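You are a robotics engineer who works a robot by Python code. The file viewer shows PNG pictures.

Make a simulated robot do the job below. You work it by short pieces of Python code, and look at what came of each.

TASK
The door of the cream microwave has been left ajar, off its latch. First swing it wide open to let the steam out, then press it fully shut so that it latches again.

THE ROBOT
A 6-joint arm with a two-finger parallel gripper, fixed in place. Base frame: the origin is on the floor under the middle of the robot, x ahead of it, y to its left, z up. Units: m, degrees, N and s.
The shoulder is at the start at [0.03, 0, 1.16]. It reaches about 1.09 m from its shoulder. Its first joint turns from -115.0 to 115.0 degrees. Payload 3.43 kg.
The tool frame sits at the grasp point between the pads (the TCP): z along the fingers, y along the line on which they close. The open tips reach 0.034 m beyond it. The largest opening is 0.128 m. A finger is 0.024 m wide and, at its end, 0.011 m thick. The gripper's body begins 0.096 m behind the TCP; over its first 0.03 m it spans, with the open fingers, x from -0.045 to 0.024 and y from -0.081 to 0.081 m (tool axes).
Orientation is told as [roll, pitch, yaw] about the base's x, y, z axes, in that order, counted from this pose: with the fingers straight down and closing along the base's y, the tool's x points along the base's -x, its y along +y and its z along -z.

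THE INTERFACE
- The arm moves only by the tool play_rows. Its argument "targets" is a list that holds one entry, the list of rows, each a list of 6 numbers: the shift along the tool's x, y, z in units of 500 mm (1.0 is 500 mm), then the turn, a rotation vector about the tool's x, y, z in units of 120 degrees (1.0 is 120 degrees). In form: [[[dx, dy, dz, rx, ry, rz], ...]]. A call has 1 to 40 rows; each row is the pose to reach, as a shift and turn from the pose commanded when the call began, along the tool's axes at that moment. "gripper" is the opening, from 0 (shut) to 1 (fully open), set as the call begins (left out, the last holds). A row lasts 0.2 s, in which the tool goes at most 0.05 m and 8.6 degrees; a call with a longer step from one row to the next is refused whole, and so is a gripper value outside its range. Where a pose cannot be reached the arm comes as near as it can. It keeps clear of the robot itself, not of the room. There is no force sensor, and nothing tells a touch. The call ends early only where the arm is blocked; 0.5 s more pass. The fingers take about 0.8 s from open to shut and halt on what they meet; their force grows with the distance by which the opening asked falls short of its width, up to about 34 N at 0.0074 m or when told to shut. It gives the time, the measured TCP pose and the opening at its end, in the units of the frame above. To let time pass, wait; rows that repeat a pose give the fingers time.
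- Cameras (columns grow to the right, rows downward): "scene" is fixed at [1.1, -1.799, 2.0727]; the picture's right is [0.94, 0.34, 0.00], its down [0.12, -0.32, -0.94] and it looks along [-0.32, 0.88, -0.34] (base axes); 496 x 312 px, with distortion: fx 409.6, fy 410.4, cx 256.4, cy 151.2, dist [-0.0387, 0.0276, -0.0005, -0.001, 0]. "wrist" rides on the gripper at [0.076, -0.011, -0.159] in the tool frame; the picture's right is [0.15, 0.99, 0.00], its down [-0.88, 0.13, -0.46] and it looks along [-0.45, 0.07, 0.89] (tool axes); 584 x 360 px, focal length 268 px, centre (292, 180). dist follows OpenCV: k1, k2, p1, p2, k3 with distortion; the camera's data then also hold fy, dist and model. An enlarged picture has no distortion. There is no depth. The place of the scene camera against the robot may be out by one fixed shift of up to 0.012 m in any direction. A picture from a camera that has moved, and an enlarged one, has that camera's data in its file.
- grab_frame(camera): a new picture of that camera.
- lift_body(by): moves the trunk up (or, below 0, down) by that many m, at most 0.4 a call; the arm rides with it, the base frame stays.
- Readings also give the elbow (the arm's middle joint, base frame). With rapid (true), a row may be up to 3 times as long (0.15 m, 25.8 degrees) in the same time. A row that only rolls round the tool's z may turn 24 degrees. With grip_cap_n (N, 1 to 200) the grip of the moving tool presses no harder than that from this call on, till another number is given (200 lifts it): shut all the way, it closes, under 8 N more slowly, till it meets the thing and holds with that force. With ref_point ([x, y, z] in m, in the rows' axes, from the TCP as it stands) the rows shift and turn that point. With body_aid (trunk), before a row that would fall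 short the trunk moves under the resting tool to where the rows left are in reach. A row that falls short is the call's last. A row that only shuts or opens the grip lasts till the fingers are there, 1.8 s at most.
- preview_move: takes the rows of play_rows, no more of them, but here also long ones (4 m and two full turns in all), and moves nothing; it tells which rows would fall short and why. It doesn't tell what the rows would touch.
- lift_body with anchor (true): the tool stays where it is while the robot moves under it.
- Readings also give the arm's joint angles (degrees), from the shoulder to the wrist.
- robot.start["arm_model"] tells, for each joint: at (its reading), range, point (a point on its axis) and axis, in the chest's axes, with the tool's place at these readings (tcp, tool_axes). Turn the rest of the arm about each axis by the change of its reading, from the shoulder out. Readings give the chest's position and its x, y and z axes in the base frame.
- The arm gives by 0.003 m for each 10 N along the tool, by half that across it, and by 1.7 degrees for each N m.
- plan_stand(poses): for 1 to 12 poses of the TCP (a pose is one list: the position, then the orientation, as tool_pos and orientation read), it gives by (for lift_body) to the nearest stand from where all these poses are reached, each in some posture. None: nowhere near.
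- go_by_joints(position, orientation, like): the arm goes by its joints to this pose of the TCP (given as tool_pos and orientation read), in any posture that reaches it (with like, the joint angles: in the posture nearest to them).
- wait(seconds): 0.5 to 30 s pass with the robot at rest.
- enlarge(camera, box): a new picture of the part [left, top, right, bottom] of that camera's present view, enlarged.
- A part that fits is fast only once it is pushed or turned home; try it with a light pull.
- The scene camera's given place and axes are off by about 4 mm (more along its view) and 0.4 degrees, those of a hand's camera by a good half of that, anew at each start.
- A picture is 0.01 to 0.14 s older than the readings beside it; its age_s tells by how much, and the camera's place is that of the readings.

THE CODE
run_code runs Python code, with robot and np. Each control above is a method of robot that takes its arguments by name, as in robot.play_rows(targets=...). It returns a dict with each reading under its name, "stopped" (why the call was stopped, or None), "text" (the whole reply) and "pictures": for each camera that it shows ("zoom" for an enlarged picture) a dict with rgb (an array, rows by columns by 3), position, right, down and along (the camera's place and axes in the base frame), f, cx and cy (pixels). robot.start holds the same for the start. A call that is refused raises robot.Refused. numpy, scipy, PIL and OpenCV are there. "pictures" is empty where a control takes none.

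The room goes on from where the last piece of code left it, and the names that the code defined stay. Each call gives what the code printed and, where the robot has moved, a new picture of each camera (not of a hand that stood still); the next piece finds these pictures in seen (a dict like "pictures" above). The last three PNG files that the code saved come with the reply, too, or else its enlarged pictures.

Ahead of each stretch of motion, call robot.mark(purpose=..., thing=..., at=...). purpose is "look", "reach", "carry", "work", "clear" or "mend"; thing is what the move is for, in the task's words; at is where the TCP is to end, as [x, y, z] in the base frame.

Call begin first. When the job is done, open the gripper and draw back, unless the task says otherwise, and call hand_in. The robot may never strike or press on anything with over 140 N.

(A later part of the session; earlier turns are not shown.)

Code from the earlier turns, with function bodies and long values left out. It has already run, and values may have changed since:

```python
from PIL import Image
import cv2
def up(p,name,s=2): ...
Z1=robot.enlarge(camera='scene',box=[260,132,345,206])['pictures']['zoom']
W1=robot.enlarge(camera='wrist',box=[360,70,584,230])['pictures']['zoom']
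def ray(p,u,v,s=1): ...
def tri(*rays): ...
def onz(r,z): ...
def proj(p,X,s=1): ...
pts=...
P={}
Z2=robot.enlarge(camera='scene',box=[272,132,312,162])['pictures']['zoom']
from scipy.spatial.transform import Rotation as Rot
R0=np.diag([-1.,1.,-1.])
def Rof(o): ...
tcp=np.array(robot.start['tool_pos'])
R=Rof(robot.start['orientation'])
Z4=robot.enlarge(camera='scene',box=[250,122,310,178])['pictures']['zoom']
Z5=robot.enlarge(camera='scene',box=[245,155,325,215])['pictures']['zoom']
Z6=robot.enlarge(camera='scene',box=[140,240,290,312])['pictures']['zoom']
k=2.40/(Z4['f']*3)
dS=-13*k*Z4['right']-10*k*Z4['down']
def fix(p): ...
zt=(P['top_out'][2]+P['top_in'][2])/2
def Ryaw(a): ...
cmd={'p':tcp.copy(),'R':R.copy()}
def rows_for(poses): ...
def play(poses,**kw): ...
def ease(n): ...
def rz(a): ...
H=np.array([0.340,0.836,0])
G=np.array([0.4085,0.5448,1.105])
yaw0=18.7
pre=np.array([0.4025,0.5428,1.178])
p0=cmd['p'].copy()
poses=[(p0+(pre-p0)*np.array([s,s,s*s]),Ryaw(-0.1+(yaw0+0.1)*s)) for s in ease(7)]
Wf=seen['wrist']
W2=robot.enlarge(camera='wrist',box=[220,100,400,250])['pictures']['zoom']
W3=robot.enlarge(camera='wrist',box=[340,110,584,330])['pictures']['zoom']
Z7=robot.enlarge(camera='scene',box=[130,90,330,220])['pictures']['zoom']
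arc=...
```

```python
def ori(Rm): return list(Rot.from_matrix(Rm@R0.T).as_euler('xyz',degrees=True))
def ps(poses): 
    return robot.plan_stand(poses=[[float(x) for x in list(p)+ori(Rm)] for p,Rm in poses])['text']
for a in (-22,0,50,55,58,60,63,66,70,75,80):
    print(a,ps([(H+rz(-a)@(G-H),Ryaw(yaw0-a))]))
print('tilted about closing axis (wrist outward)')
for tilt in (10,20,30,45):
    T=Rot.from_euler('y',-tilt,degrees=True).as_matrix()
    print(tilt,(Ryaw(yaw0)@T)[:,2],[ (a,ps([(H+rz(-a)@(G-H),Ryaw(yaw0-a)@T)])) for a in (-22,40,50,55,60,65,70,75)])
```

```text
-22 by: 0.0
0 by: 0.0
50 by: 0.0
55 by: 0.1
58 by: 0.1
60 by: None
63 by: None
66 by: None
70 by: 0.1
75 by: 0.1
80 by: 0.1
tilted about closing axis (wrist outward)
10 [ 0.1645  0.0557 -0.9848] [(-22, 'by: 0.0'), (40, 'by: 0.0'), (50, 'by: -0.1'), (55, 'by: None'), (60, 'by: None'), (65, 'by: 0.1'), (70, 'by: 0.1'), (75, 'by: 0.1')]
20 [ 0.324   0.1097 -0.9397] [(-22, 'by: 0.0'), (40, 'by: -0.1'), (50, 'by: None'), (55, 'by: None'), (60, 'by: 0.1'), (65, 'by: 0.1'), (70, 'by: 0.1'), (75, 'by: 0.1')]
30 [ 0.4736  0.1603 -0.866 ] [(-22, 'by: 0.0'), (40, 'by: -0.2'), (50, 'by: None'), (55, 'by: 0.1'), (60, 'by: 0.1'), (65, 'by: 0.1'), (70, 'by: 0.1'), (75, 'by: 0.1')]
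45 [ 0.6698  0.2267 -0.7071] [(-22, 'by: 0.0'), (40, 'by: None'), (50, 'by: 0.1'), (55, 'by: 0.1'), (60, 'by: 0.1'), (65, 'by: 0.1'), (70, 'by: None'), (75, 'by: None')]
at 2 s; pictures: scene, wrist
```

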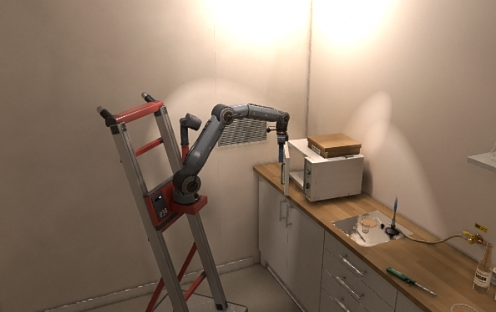

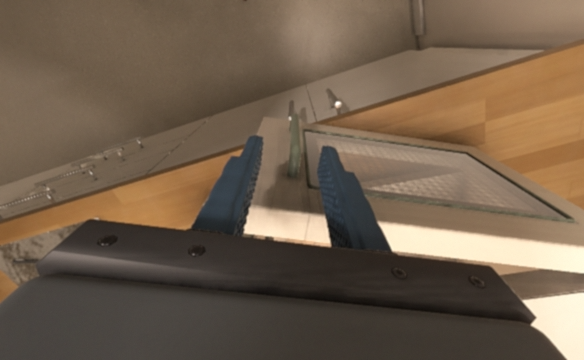

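```python
def ony(r,y):
    o,d=r; return o+d*(y-o[1])/d[1]
A=ony(ray(fix(Z6),222,125,3),-0.2);B=ony(ray(fix(Z6),497,936,3),-0.2)
print(A,B,(A-B)/(A-B)[2])
slope=((A-B)/(A-B)[2])
for by in (0.1,0.115):
  for zz in (1.105,1.092):
    for tilt in (0,):
        sh=slope*by
        G2=G.copy();G2[2]=zz
        arc=[(H+rz(-a)@(G2-H)-sh,Ryaw(yaw0-a)) for a in [-22,0,20,40,50]+list(np.arange(52,79,2))]
        print(by,zz,robot.preview_move(targets=[rows_for(arc)])['text'])
for zz in (1.105,1.095,1.088):
    G2=G.copy();G2[2]=zz
    print(zz,[(a,ps([(H+rz(-a)@(G2-H),Ryaw(yaw0-a))])) for a in (58,60,62,64,66,68)])
# second wrist view
for n,(a,b) in {'post_up':((678,360),(502,358)),'bot_out':((238,203),(363,83)),'seam out':((935,460),(583,538)),'seam in':((915,572),(562,670)),'win corner low':((452,192),(553,143)),'bar_low':((428,152),(513,80))}.items():
    print(n,tri(ray(W1,*a,2),ray(W2,*b,2)))
for a in [(300,510),(583,538),(1168,610),(270,640),(562,670)]: print(a,onz(ray(W2,*a,2),zt))
for a in [(80,312),(500,365),(1168,447),(55,405),(1168,535),(970,620),(1168,594)]: print(a,onz(ray(W3,*a,2),zt))
print('hinge bottom', onz(ray(W3,808,121,2),0.9217), onz(ray(W3,122,25,2),0.9217))
```

```text
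[-0.0202 -0.2     0.9465] [ 0.1149 -0.2     0.4506] [-0.2726  0.      1.    ]
0.1 1.105 would fall short: row 10, 11, 12, 13, 14, 15, 16, 17, 18, 19 (row 10: the arm would meet the robot's body; short by 0.009 m and 2.0 degrees; another posture of the arm reaches the last pose; with body_aid the robot looks for a place from which the rows are in reach)
0.1 1.092 every row is in reach
0.115 1.105 every row is in reach
0.115 1.092 every row is in reach
1.105 [(58, 'by: 0.1'), (60, 'by: None'), (62, 'by: None'), (64, 'by: None'), (66, 'by: None'), (68, 'by: 0.1')]
1.095 [(58, 'by: 0.1'), (60, 'by: 0.1'), (62, 'by: 0.1'), (64, 'by: 0.1'), (66, 'by: 0.1'), (68, 'by: 0.1')]
1.088 [(58, 'by: 0.1'), (60, 'by: 0.1'), (62, 'by: 0.1'), (64, 'by: 0.1'), (66, 'by: 0.1'), (68, 'by: 0.1')]
post_up (array([0.4293, 0.5541, 1.1163]), [0.0015, 0.0015])
bot_out (array([0.4458, 0.5117, 0.9227]), [0.0017, 0.0017])
seam out (array([0.426 , 0.5664, 1.1734]), [0.0013, 0.0013])
seam in (array([0.4492, 0.5755, 1.1737]), [0.0012, 0.0012])
win corner low (array([0.4242, 0.5683, 0.9645]), [0.001, 0.001])
bar_low (array([0.4102, 0.5473, 0.9807]), [0.0014, 0.0014])
(300, 510) [0.4376 0.5255 1.1765]
(583, 538) [0.4228 0.5646 1.1765]
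(1168, 610) [0.3932 0.6498 1.1765]
(270, 640) [0.4615 0.5308 1.1765]
(562, 670) [0.4458 0.5737 1.1765]
(80, 312) [0.4367 0.5257 1.1765]
(500, 365) [0.4066 0.6135 1.1765]
(1168, 447) [0.3543 0.7641 1.1765]
(55, 405) [0.4621 0.5305 1.1765]
(1168, 535) [0.3726 0.7888 1.1765]
(970, 620) [0.4165 0.7702 1.1765]
(1168, 594) [0.3863 0.8072 1.1765]
hinge bottom [0.3315 0.8348 0.9217] [0.4446 0.5122 0.9217]
at 2 s; pictures: scene, wrist
```

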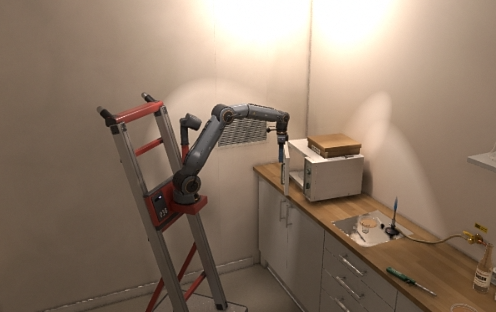

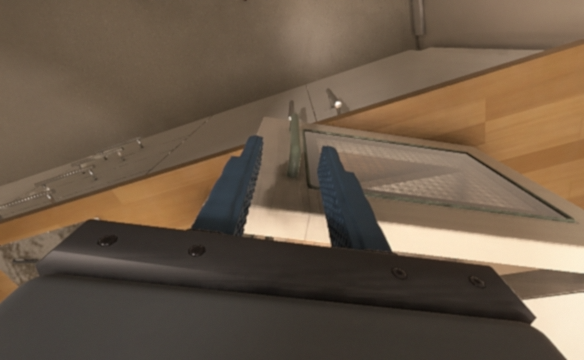

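```python
G=np.array([0.4090,0.5468,1.095])
robot.mark(purpose='reach',thing='handle of the microwave door',at=G.tolist())
r=robot.lift_body(by=0.113,anchor=True); print(r['text'])
W4=robot.enlarge(camera='wrist',box=[220,100,400,250])['pictures']['zoom']
im=cv2.resize(W4['rgb'],None,fx=2,fy=2,interpolation=cv2.INTER_CUBIC)
for X in ([0.4293,0.5541,1.1163],[0.4102,0.5473,0.9807],[0.4098,0.5473,1.11]):
    q=proj(W4,X,2); cv2.circle(im,tuple(int(round(a)) for a in q),3,(255,0,0),-1)
t=np.array(r['tool_pos']);Rm=Rof(r['orientation'])
for sx in(-.012,.012):
    for y in(-1,1):
        q=proj(W4,t+Rm@np.array([sx,y*r['opening']/2,.034]),2); cv2.circle(im,tuple(int(round(a)) for a in q),3,(0,255,0),-1)
Image.fromarray(im).save('a.png')
```

```text
time: 4.2
tool_pos: [0.4037, 0.541, 1.1762]
orientation: [0.0, 0.3, 18.8]
opening: 0.0442
joint angles: [-53.2, 36.7, 0.0, 80.7, 0.0, 62.8, 34.4]
elbow: [0.1679, 0.2272, 1.5857]
trunk travel left (down, up): [-0.788, 0.002]
chest position: [-0.0008, 0.0005, 1.2729]
chest axes: [[1.0, 0.0, -0.0001], [0.0, 1.0, -0.0002], [0.0001, 0.0002, 1.0]]
at 4 s; pictures: scene, wrist, a.png
```

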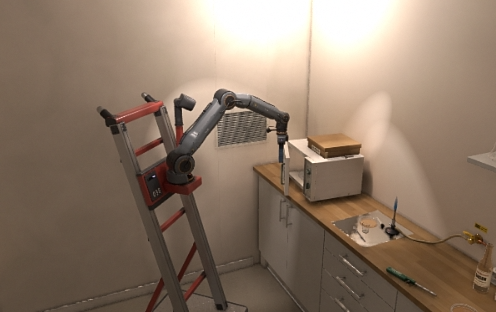

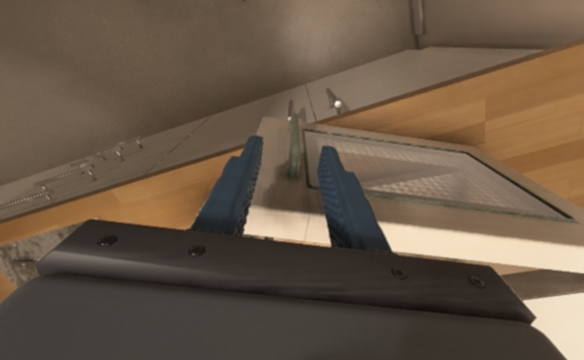

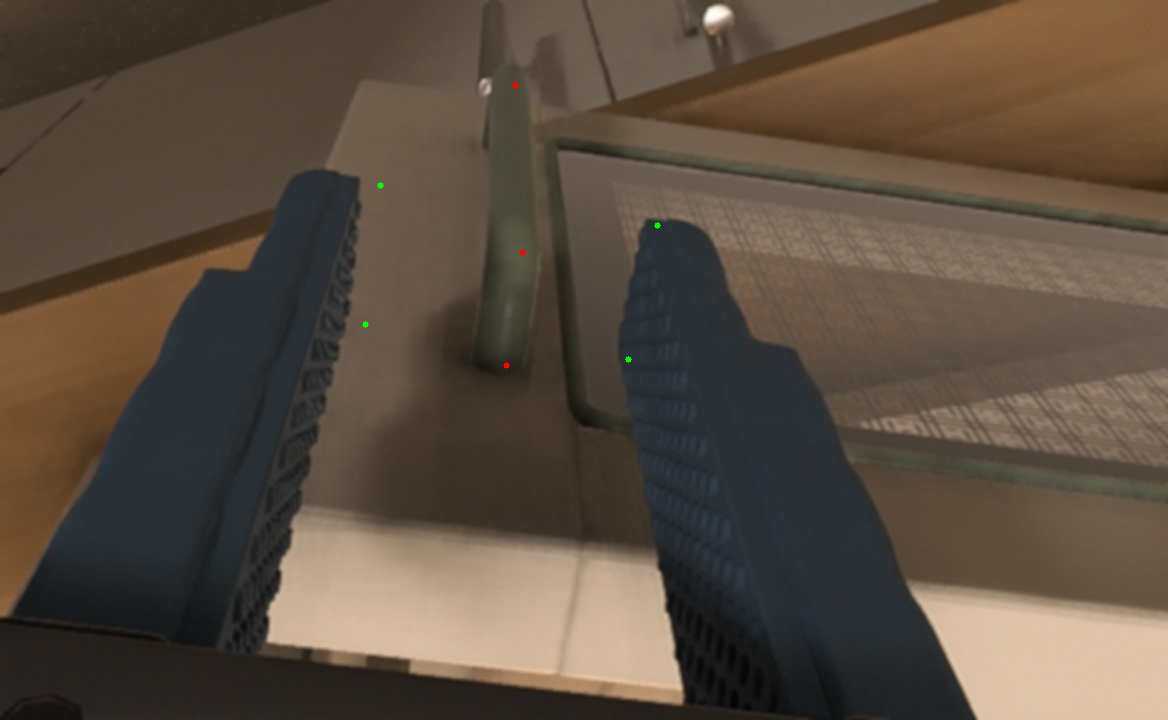

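```python
cmd['p']=np.array([0.403,0.5415,1.1775])
G=np.array([0.4080,0.5480,1.095]); yaw0=19.0
robot.mark(purpose='reach',thing='handle of the microwave door',at=G.tolist())
p0=cmd['p'].copy()
poses=[(p0+(G-p0)*np.array([min(1,1.6*s),min(1,1.6*s),s]),Ryaw(18.7+0.3*s)) for s in ease(4)]
r=play(poses)
r=play([(G,Ryaw(yaw0))],gripper=0.0)
WG0=robot.grab_frame(camera='wrist')['pictures']['wrist']; up(WG0,'a.png')
ZG0=robot.enlarge(camera='scene',box=[240,125,340,205])['pictures']['zoom']; up(ZG0,'b.png',3)
rG0=r
```

```text
time: 5.5
tool_pos: [0.4079, 0.5472, 1.0956]
orientation: [-0.1, 0.3, 18.8]
opening: 0.0442
joint angles: [-53.2, 42.9, 0.0, 81.9, 0.0, 55.4, 34.3]
elbow: [0.1875, 0.2558, 1.5516]
joints allow a turn about the tool's z of: [130.0, -200.0]
trunk travel left (down, up): [-0.788, 0.002]
chest position: [-0.0009, 0.0003, 1.273]
chest axes: [[1.0, 0.0, 0.0], [0.0, 1.0, -0.0001], [0.0, 0.0001, 1.0]]
stopped None err [-0.0001 -0.0008  0.0006]
time: 7.1
tool_pos: [0.4079, 0.5476, 1.0953]
orientation: [-0.1, 0.2, 19.2]
opening: 0.0107
joint angles: [-53.1, 42.9, 0.0, 82.0, 0.1, 55.3, 33.9]
elbow: [0.1875, 0.2558, 1.5516]
joints allow a turn about the tool's z of: [130.0, -200.0]
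trunk travel left (down, up): [-0.788, 0.002]
chest position: [-0.0008, 0.0005, 1.2729]
chest axes: [[1.0, 0.0, 0.0], [0.0, 1.0, -0.0002], [0.0, 0.0002, 1.0]]
stopped None err [-0.0001 -0.0004  0.0003]
at 7 s; pictures: scene, wrist, a.png, b.png
```

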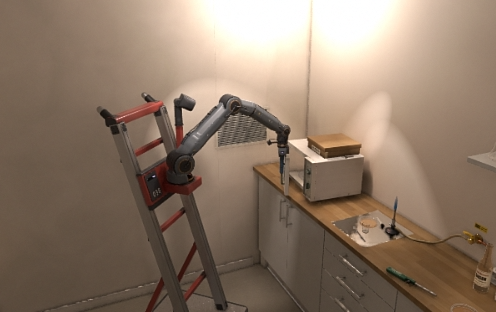

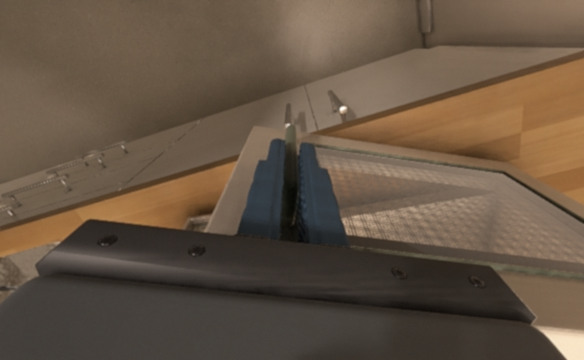

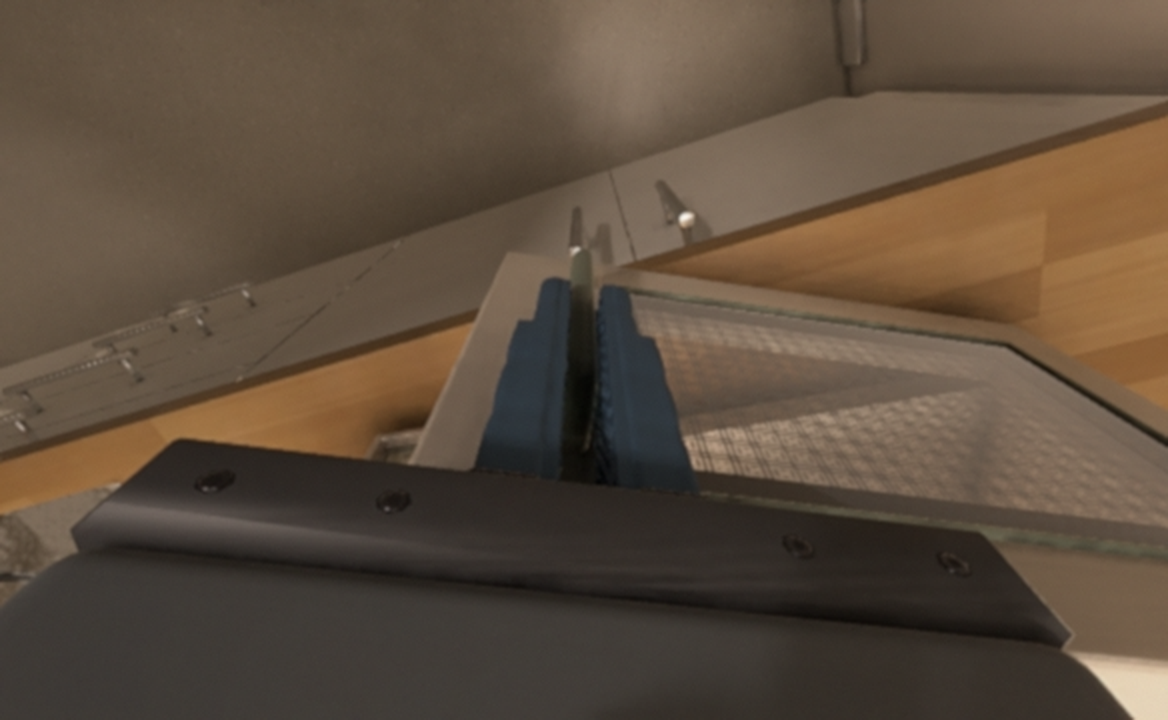

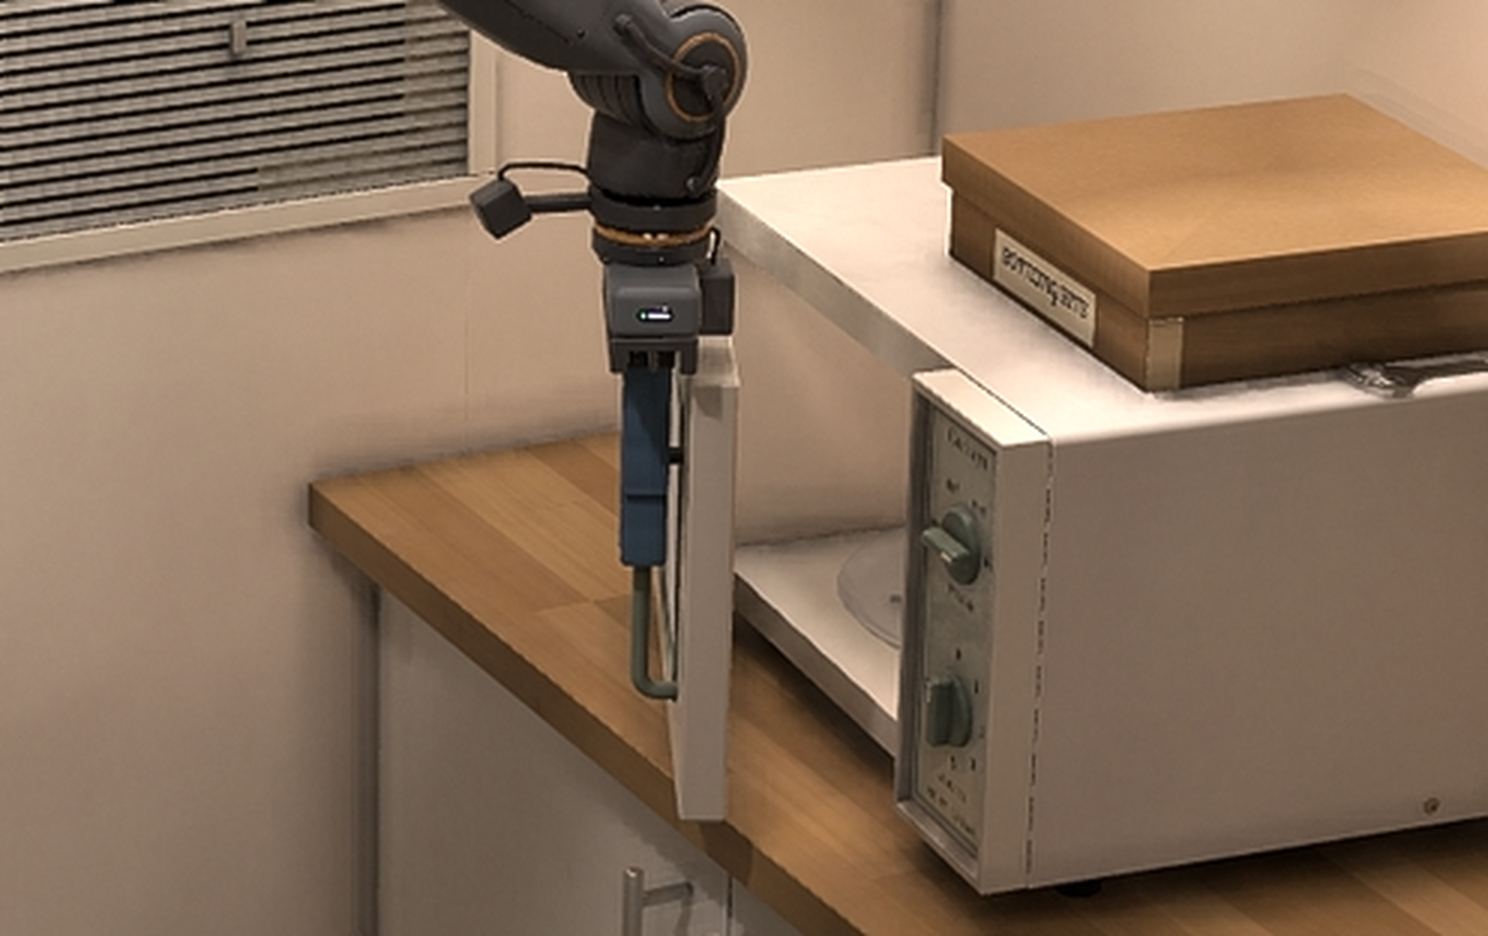

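```python
WH0=robot.enlarge(camera='wrist',box=[440,130,584,230])['pictures']['zoom']
ZB0=robot.enlarge(camera='scene',box=[295,125,375,205])['pictures']['zoom']
H=np.array([0.341,0.838,0])
def door(a): return (H+rz(-a)@(G-H),Ryaw(yaw0-a))
print(robot.preview_move(targets=[rows_for([door(a) for a in np.arange(3,76,3)])])['text'])
robot.mark(purpose='work',thing='microwave door, swing wide open',at=door(35)[0].tolist())
r=play([door(35*s) for s in ease(10)]); r1=r
WH1=robot.enlarge(camera='wrist',box=[440,130,584,230])['pictures']['zoom']
Image.fromarray(np.vstack([WH0['rgb'],WH1['rgb']])).resize((1168,1440),Image.LANCZOS).save('a.png')
ZG1=robot.enlarge(camera='scene',box=[230,125,330,205])['pictures']['zoom']; up(ZG1,'b.png',3)
ZH1=robot.enlarge(camera='scene',box=[272,132,312,162])['pictures']['zoom']; up(ZH1,'c.png',2)
```

```text
every row is in reach
time: 9.5
tool_pos: [0.2279, 0.5578, 1.0958]
orientation: [0.0, -0.5, -16.2]
opening: 0.0107
joint angles: [-67.8, 33.4, 0.0, 99.3, -0.5, 47.2, 84.3]
elbow: [0.0974, 0.2466, 1.5997]
joints allow a turn about the tool's z of: [90.0, -250.0]
trunk travel left (down, up): [-0.788, 0.002]
chest position: [-0.0011, 0.0, 1.2729]
chest axes: [[1.0, 0.0, 0.0002], [0.0, 1.0, 0.0002], [-0.0002, -0.0002, 1.0]]
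stopped None err [-0.0016 -0.0042  0.0008]
at 10 s; pictures: scene, wrist, a.png, b.png, c.png
```

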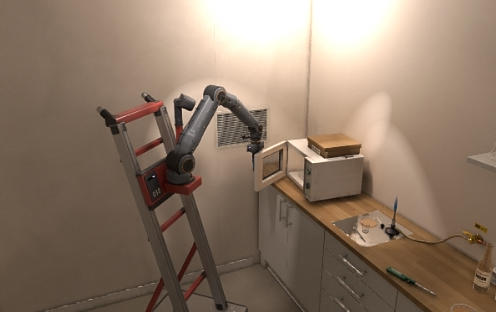

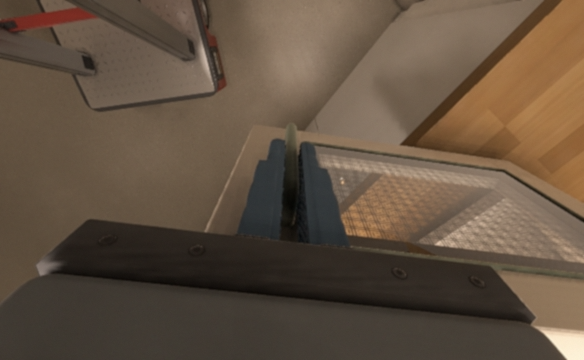

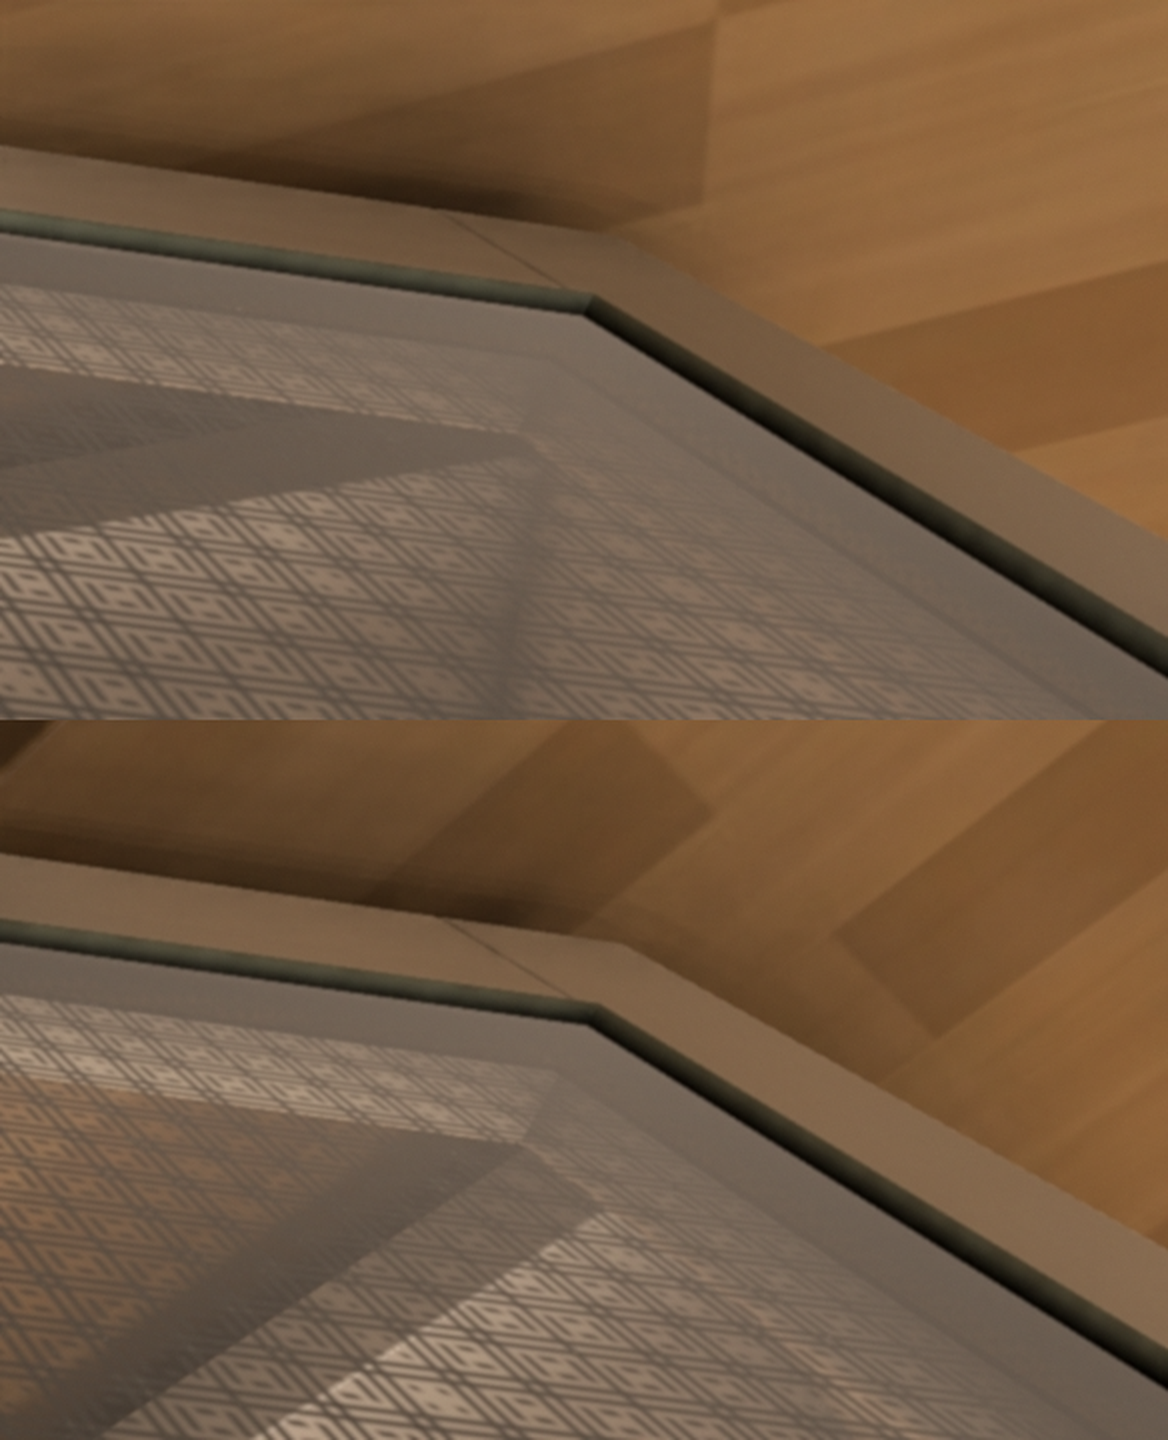

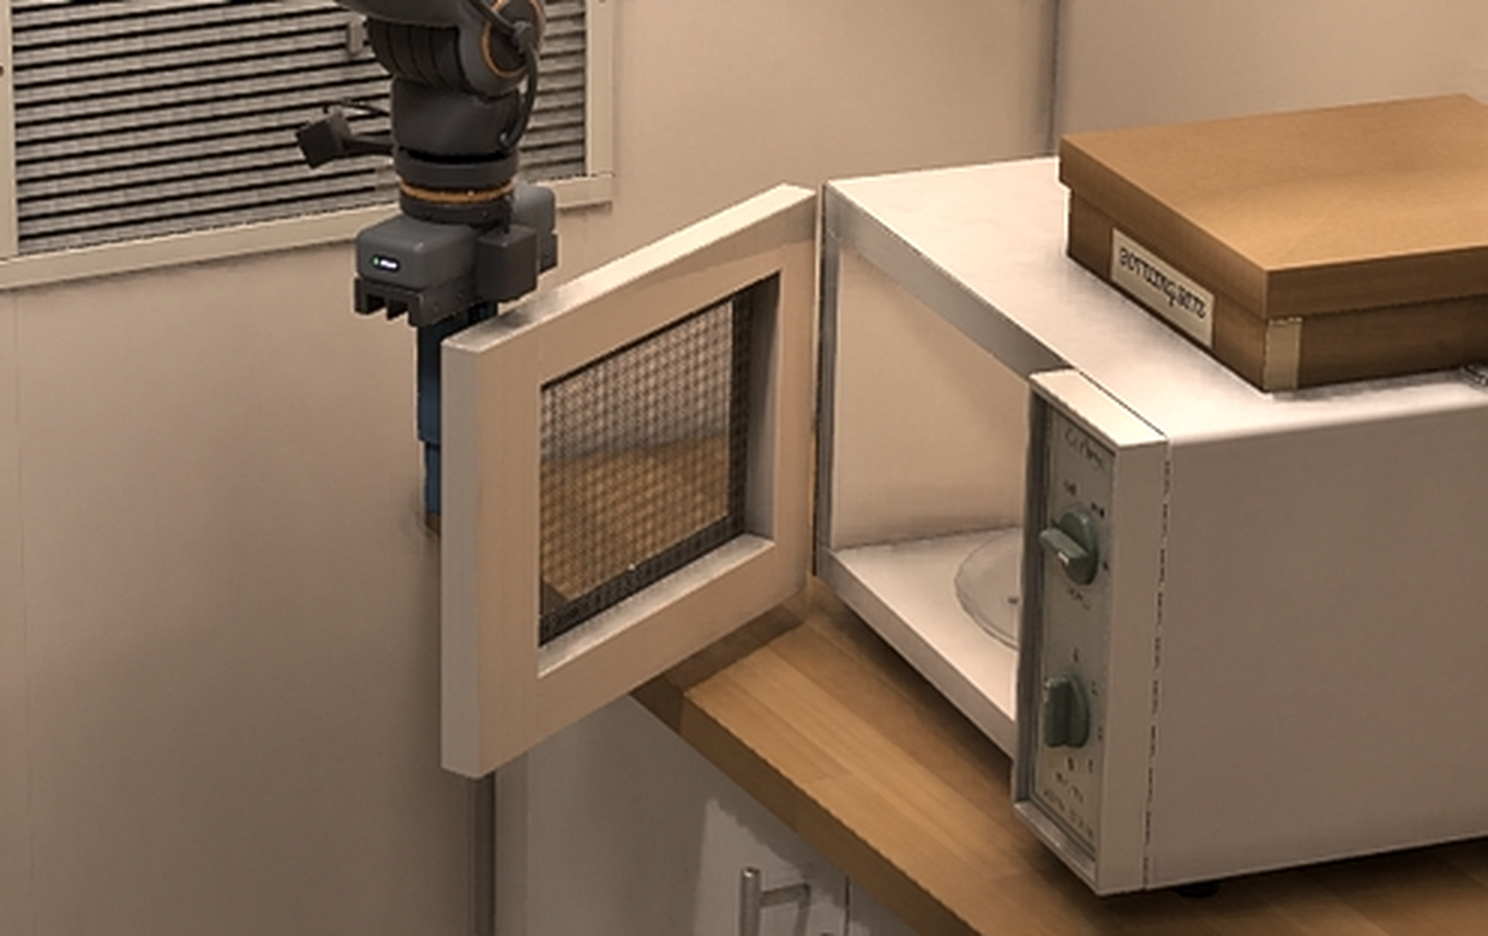

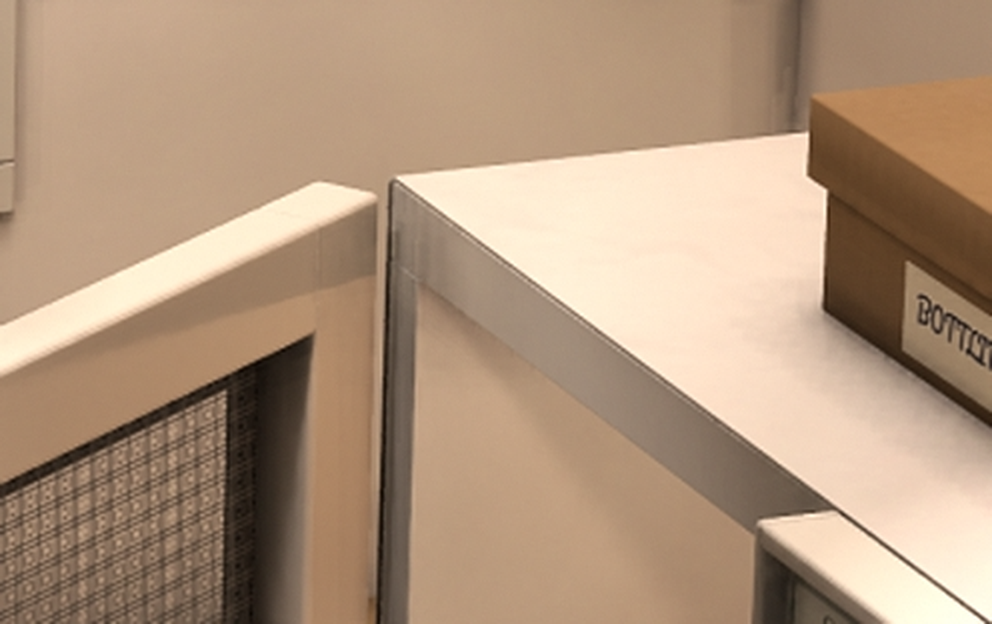

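```python
for n,p,a,s in [('out',ZH1,(320,181),2),('in',ZH1,(377,193),2),('body',ZH1,(395,177),2),('in0',Z2,(388,182),2),('body0',Z2,(395,177),2),('free out',ZG1,(441,341),3),('free in',ZG1,(476,352),3)]:
    print(n,onz(ray(fix(p),*a,s),1.1765))
print('wrist corner', onz(ray(WH0,622,238,2),0.9217), onz(ray(WH1,622,943-720,2),0.9217))
print('win corner', onz(ray(WH0,592,296,2),0.9645), onz(ray(WH1,597,1005-720,2),0.9645))
a0=np.array(rG0['tool_pos'])[:2]; a1=np.array(r1['tool_pos'])[:2]
for ang in (34.5,35,35.4,36):
    M=rz(-ang)[:2,:2]; print(ang,np.linalg.solve(np.eye(2)-M,a1-M@a0))
```

```text
out [0.3333 0.8397 1.1765]
in [0.355  0.8338 1.1765]
body [0.3559 0.8526 1.1765]
in0 [0.3552 0.8465 1.1765]
body0 [0.3559 0.8526 1.1765]
free out [0.2354 0.5095 1.1765]
free in [0.2593 0.4996 1.1765]
wrist corner [0.333  0.8347 0.9217] [0.3308 0.8376 0.9217]
win corner [0.3439 0.7968 0.9645] [0.3185 0.8014 0.9645]
34.5 [0.3343 0.8425]
35 [0.3341 0.8381]
35.4 [0.3339 0.8347]
36 [0.3336 0.8297]
at 10 s; pictures: none, as the robot has not moved
```

```python
H=np.array([0.3332,0.837,0])
print(door(35)[0],cmd['p'])
off=cmd['p']-door(35)[0]
poses=[]
for i,s in enumerate(ease(11)):
    p,Rm=door(35+37*s); poses.append((p+off*max(0,1-(i+1)/2),Rm))
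pv=robot.preview_move(targets=[rows_for(poses)])['text']; print(pv)
if 'every row' in pv:
    robot.mark(purpose='work',thing='microwave door, swing wide open',at=poses[-1][0].tolist())
    r=play(poses); r2=r
    WH2=robot.enlarge(camera='wrist',box=[440,130,584,230])['pictures']['zoom']; up(WH2,'a.png')
    ZG2=robot.enlarge(camera='scene',box=[205,110,375,215])['pictures']['zoom']; up(ZG2,'b.png',3)
```

```text
[0.2287 0.5574 1.095 ] [0.2295 0.562  1.095 ]
every row is in reach
time: 12.1
tool_pos: [0.0813, 0.6742, 1.0943]
orientation: [0.0, -0.3, -52.8]
opening: 0.0107
joint angles: [-83.1, 42.5, 0.0, 82.7, -0.3, 55.0, 136.1]
elbow: [0.0354, 0.3125, 1.5539]
joints allow a turn about the tool's z of: [30.0, -300.0]
trunk travel left (down, up): [-0.788, 0.002]
chest position: [-0.0008, 0.0007, 1.2729]
chest axes: [[1.0, -0.0001, 0.0], [0.0001, 1.0, -0.0004], [0.0, 0.0004, 1.0]]
stopped None err [-0.0002 -0.0024 -0.0007]
at 12 s; pictures: scene, wrist, a.png, b.png
```

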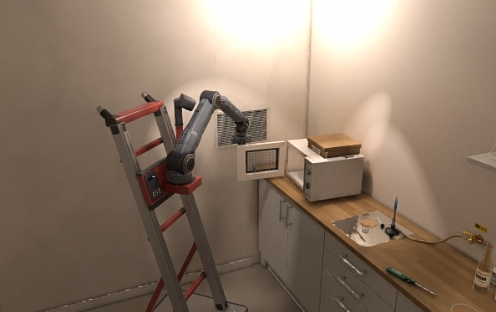

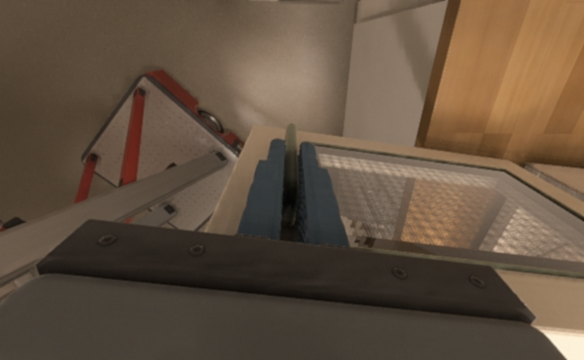

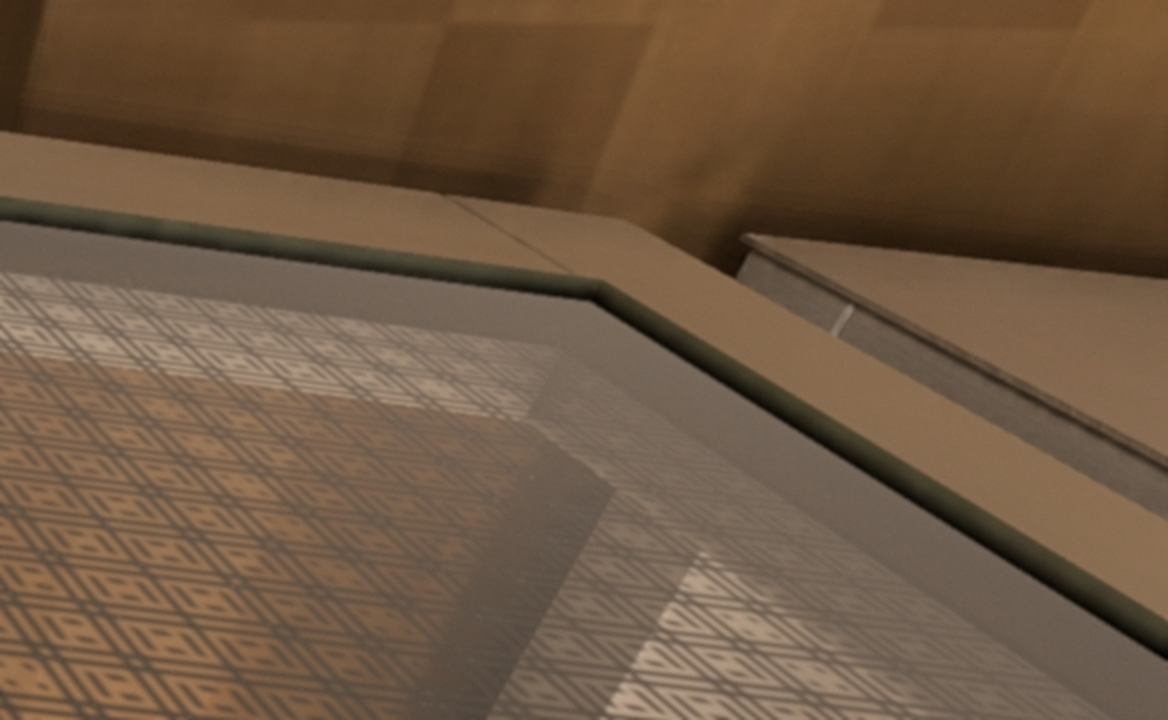

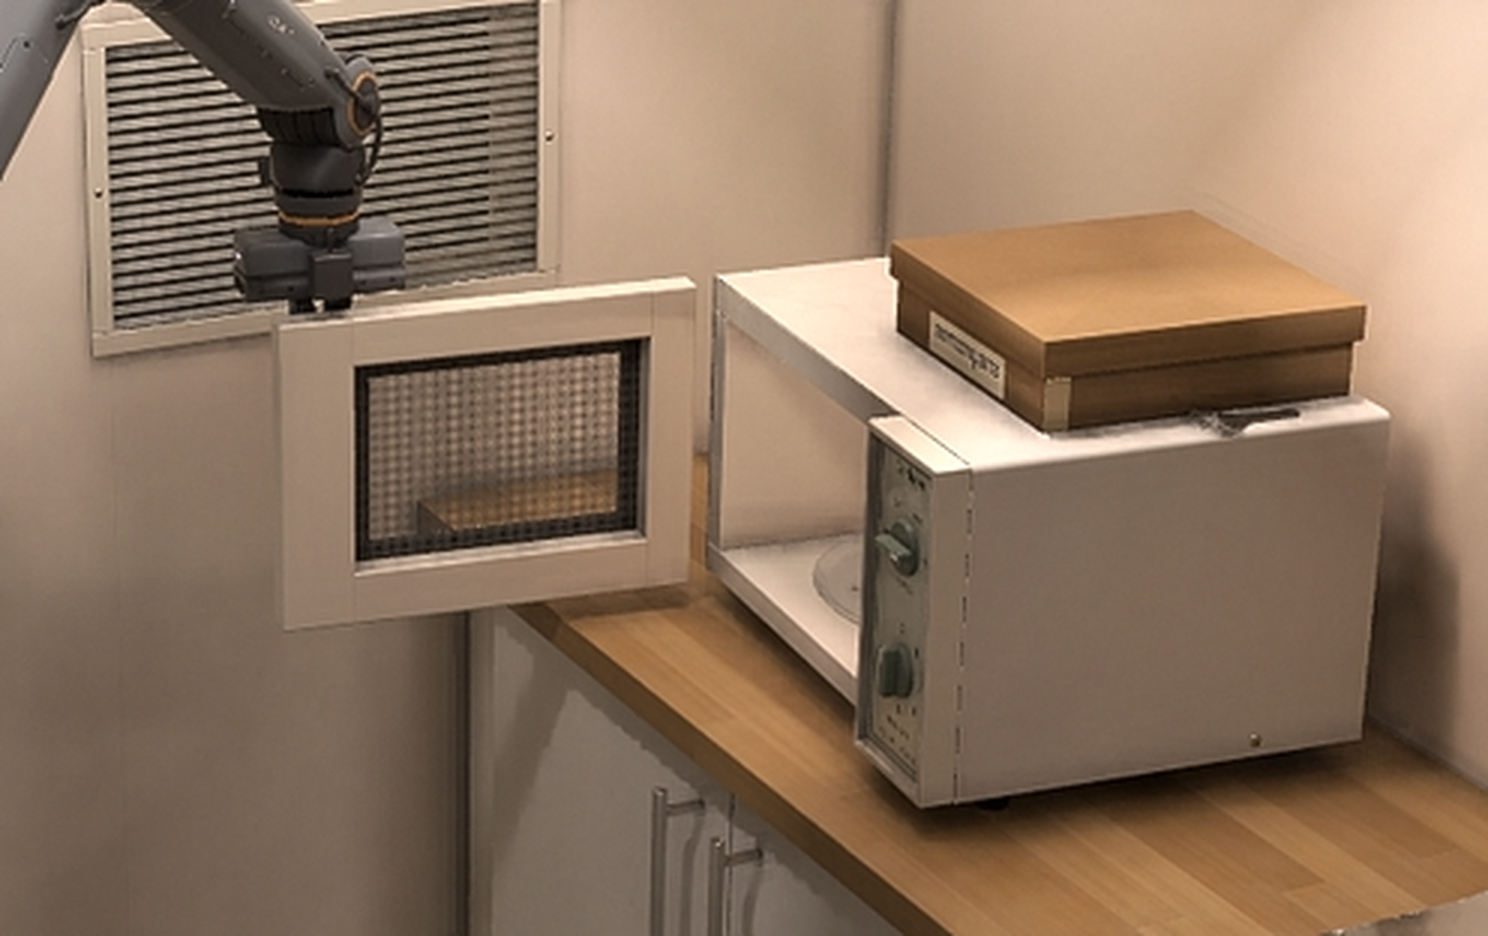

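```python
robot.wait(seconds=3)
H=np.array([0.3325,0.8365,0])
off=cmd['p']-door(72)[0]
# speed profile: smooth start, cruise, slow last few degrees
v=np.array([1,2.6,4.4,5.8,6.6,7,7,7,7,7,7,6.6,5.8,4.8,3.8,2.8,2,1.5,1.1,0.8,0.5])
A=72-np.cumsum(v)/v.sum()*(72+21.0)
poses=[]
for i,a in enumerate(A):
    p,Rm=door(a); poses.append((p+off*max(0,1-(i+1)/2),Rm))
print(A)
pv=robot.preview_move(targets=[rows_for(poses)])['text']; print(pv)
if 'every row' in pv:
    robot.mark(purpose='work',thing='microwave door, press fully shut',at=poses[-1][0].tolist())
    r=play(poses); r3=r
    WG3=robot.grab_frame(camera='wrist')['pictures']['wrist']; up(WG3,'a.png')
    ZG3=robot.enlarge(camera='scene',box=[270,125,370,205])['pictures']['zoom']; up(ZG3,'b.png',3)
    ZG4=robot.enlarge(camera='scene',box=[285,150,325,205])['pictures']['zoom']; up(ZG4,'c.png',3)
```

```text
[ 70.9902  68.3648  63.9218  58.0651  51.4007  44.3322  37.2638  30.1954
  23.127   16.0586   8.9902   2.3257  -3.5309  -8.3779 -12.215  -15.0423
 -17.0619 -18.5765 -19.6873 -20.4951 -21.    ]
every row is in reach
time: 19.8
tool_pos: [0.5021, 0.59, 1.0948]
orientation: [0.1, 0.7, 39.5]
opening: 0.0108
joint angles: [-49.4, 57.2, 0.0, 55.0, 0.2, 68.6, 9.8]
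elbow: [0.2429, 0.286, 1.4632]
joints allow a turn about the tool's z of: [160.0, -180.0]
trunk travel left (down, up): [-0.788, 0.002]
chest position: [-0.0014, -0.0009, 1.2727]
chest axes: [[1.0, 0.0001, 0.0004], [-0.0001, 1.0, 0.0004], [-0.0004, -0.0004, 1.0]]
stopped None err [-0.0043 -0.0042 -0.0002]
at 20 s; pictures: scene, wrist, a.png, b.png, c.png
```

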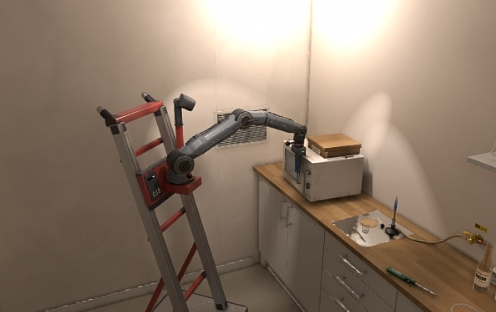

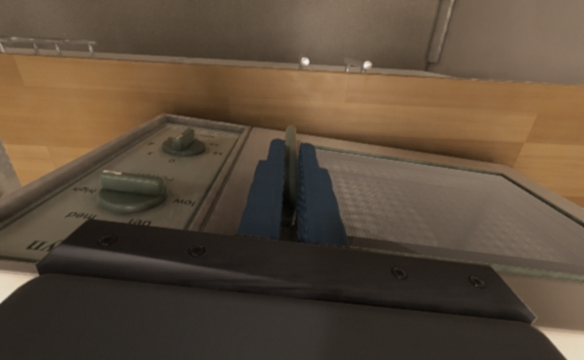

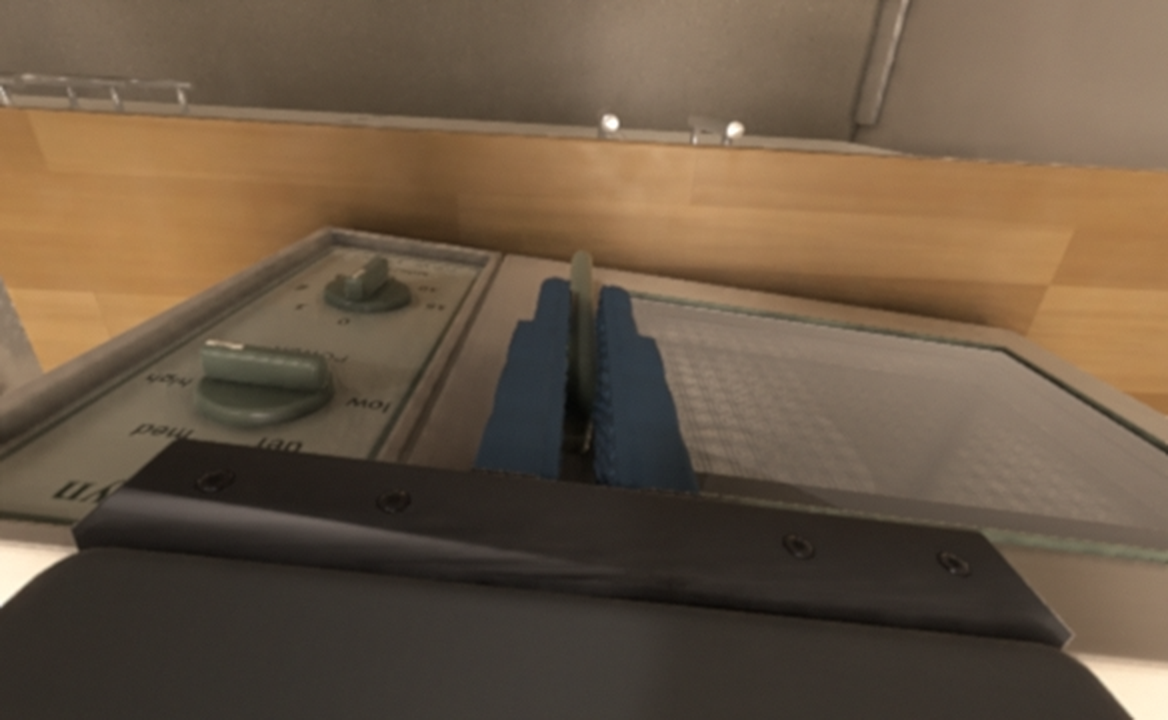

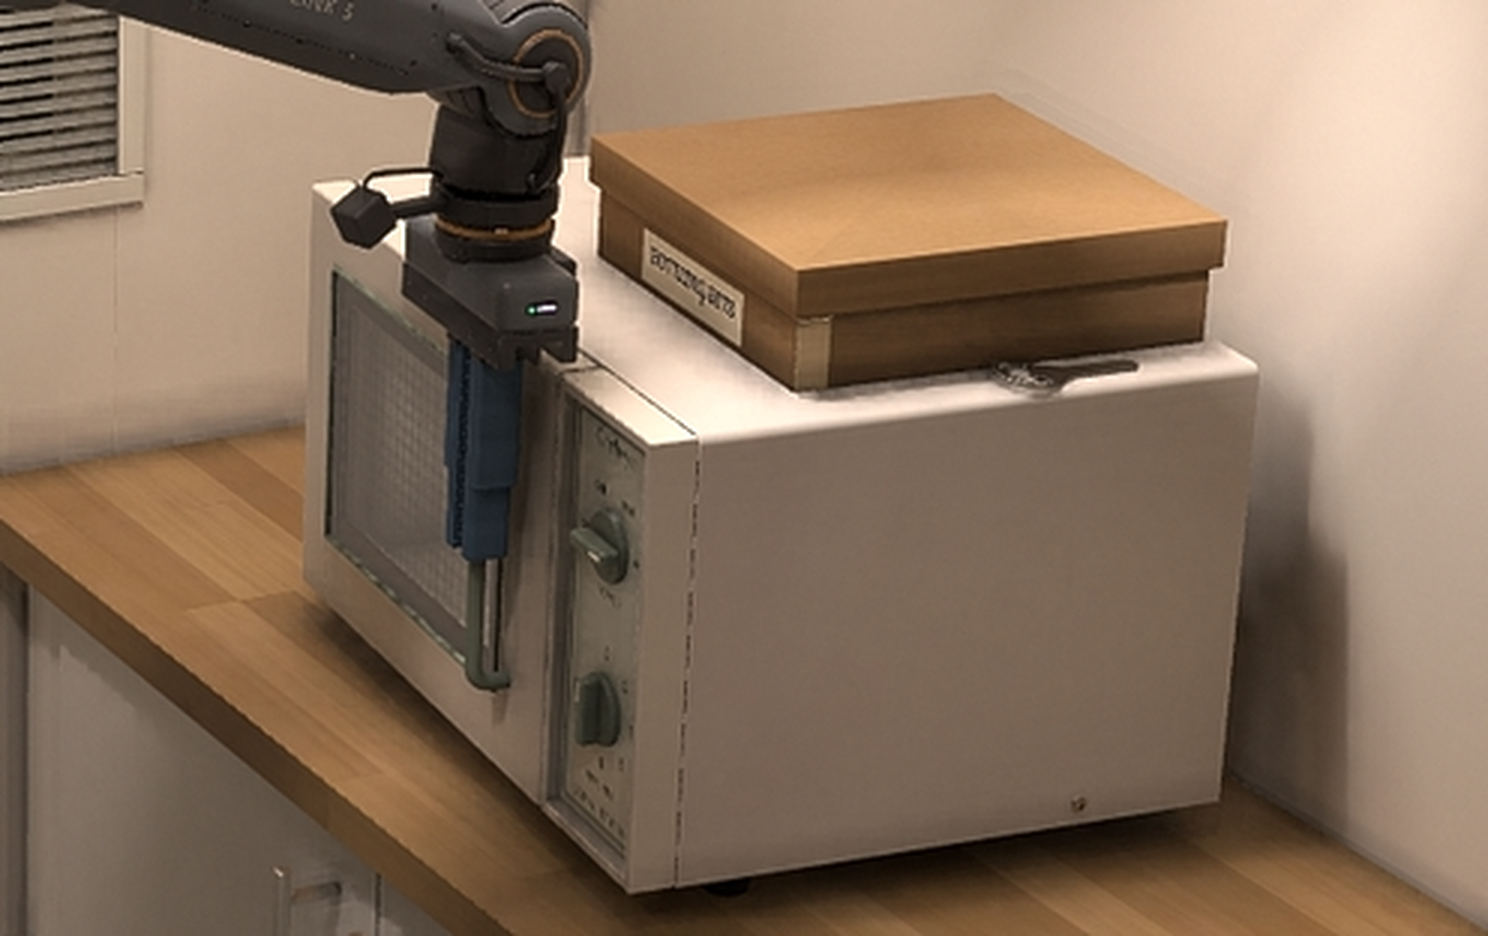

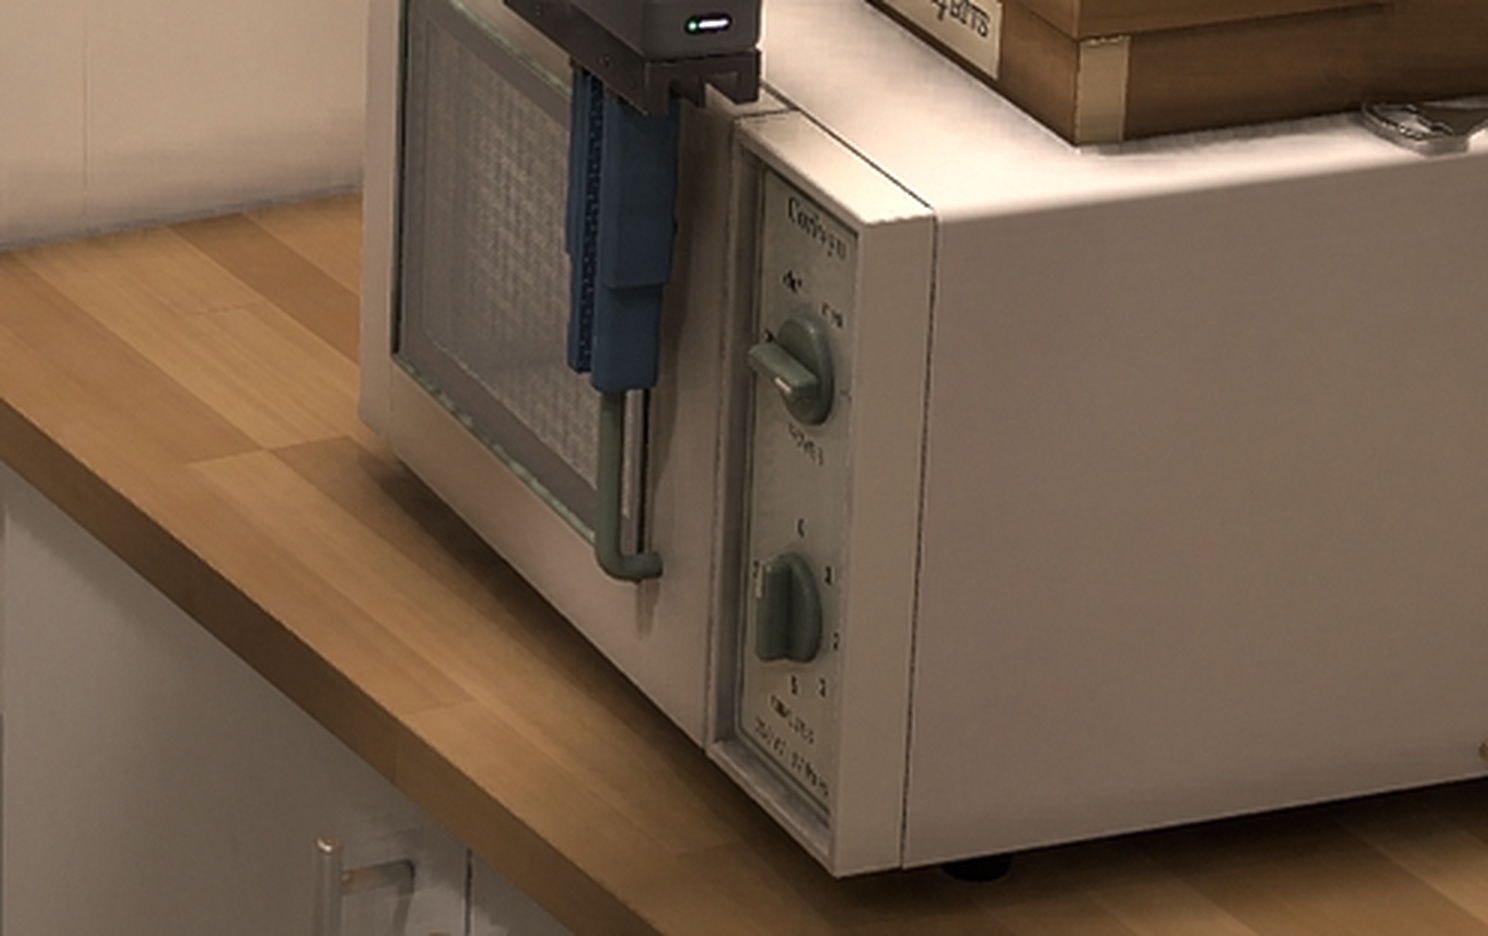

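```python
Wc=robot.enlarge(camera='wrist',box=[205,105,305,165])['pictures']['zoom']; up(Wc,'a.png')
Zc=robot.enlarge(camera='scene',box=[298,150,322,170])['pictures']['zoom']; up(Zc,'b.png',2)
Zd=robot.enlarge(camera='scene',box=[294,186,318,206])['pictures']['zoom']; up(Zd,'c.png',2)
```

```text
at 20 s; pictures: a.png, b.png, c.png
```

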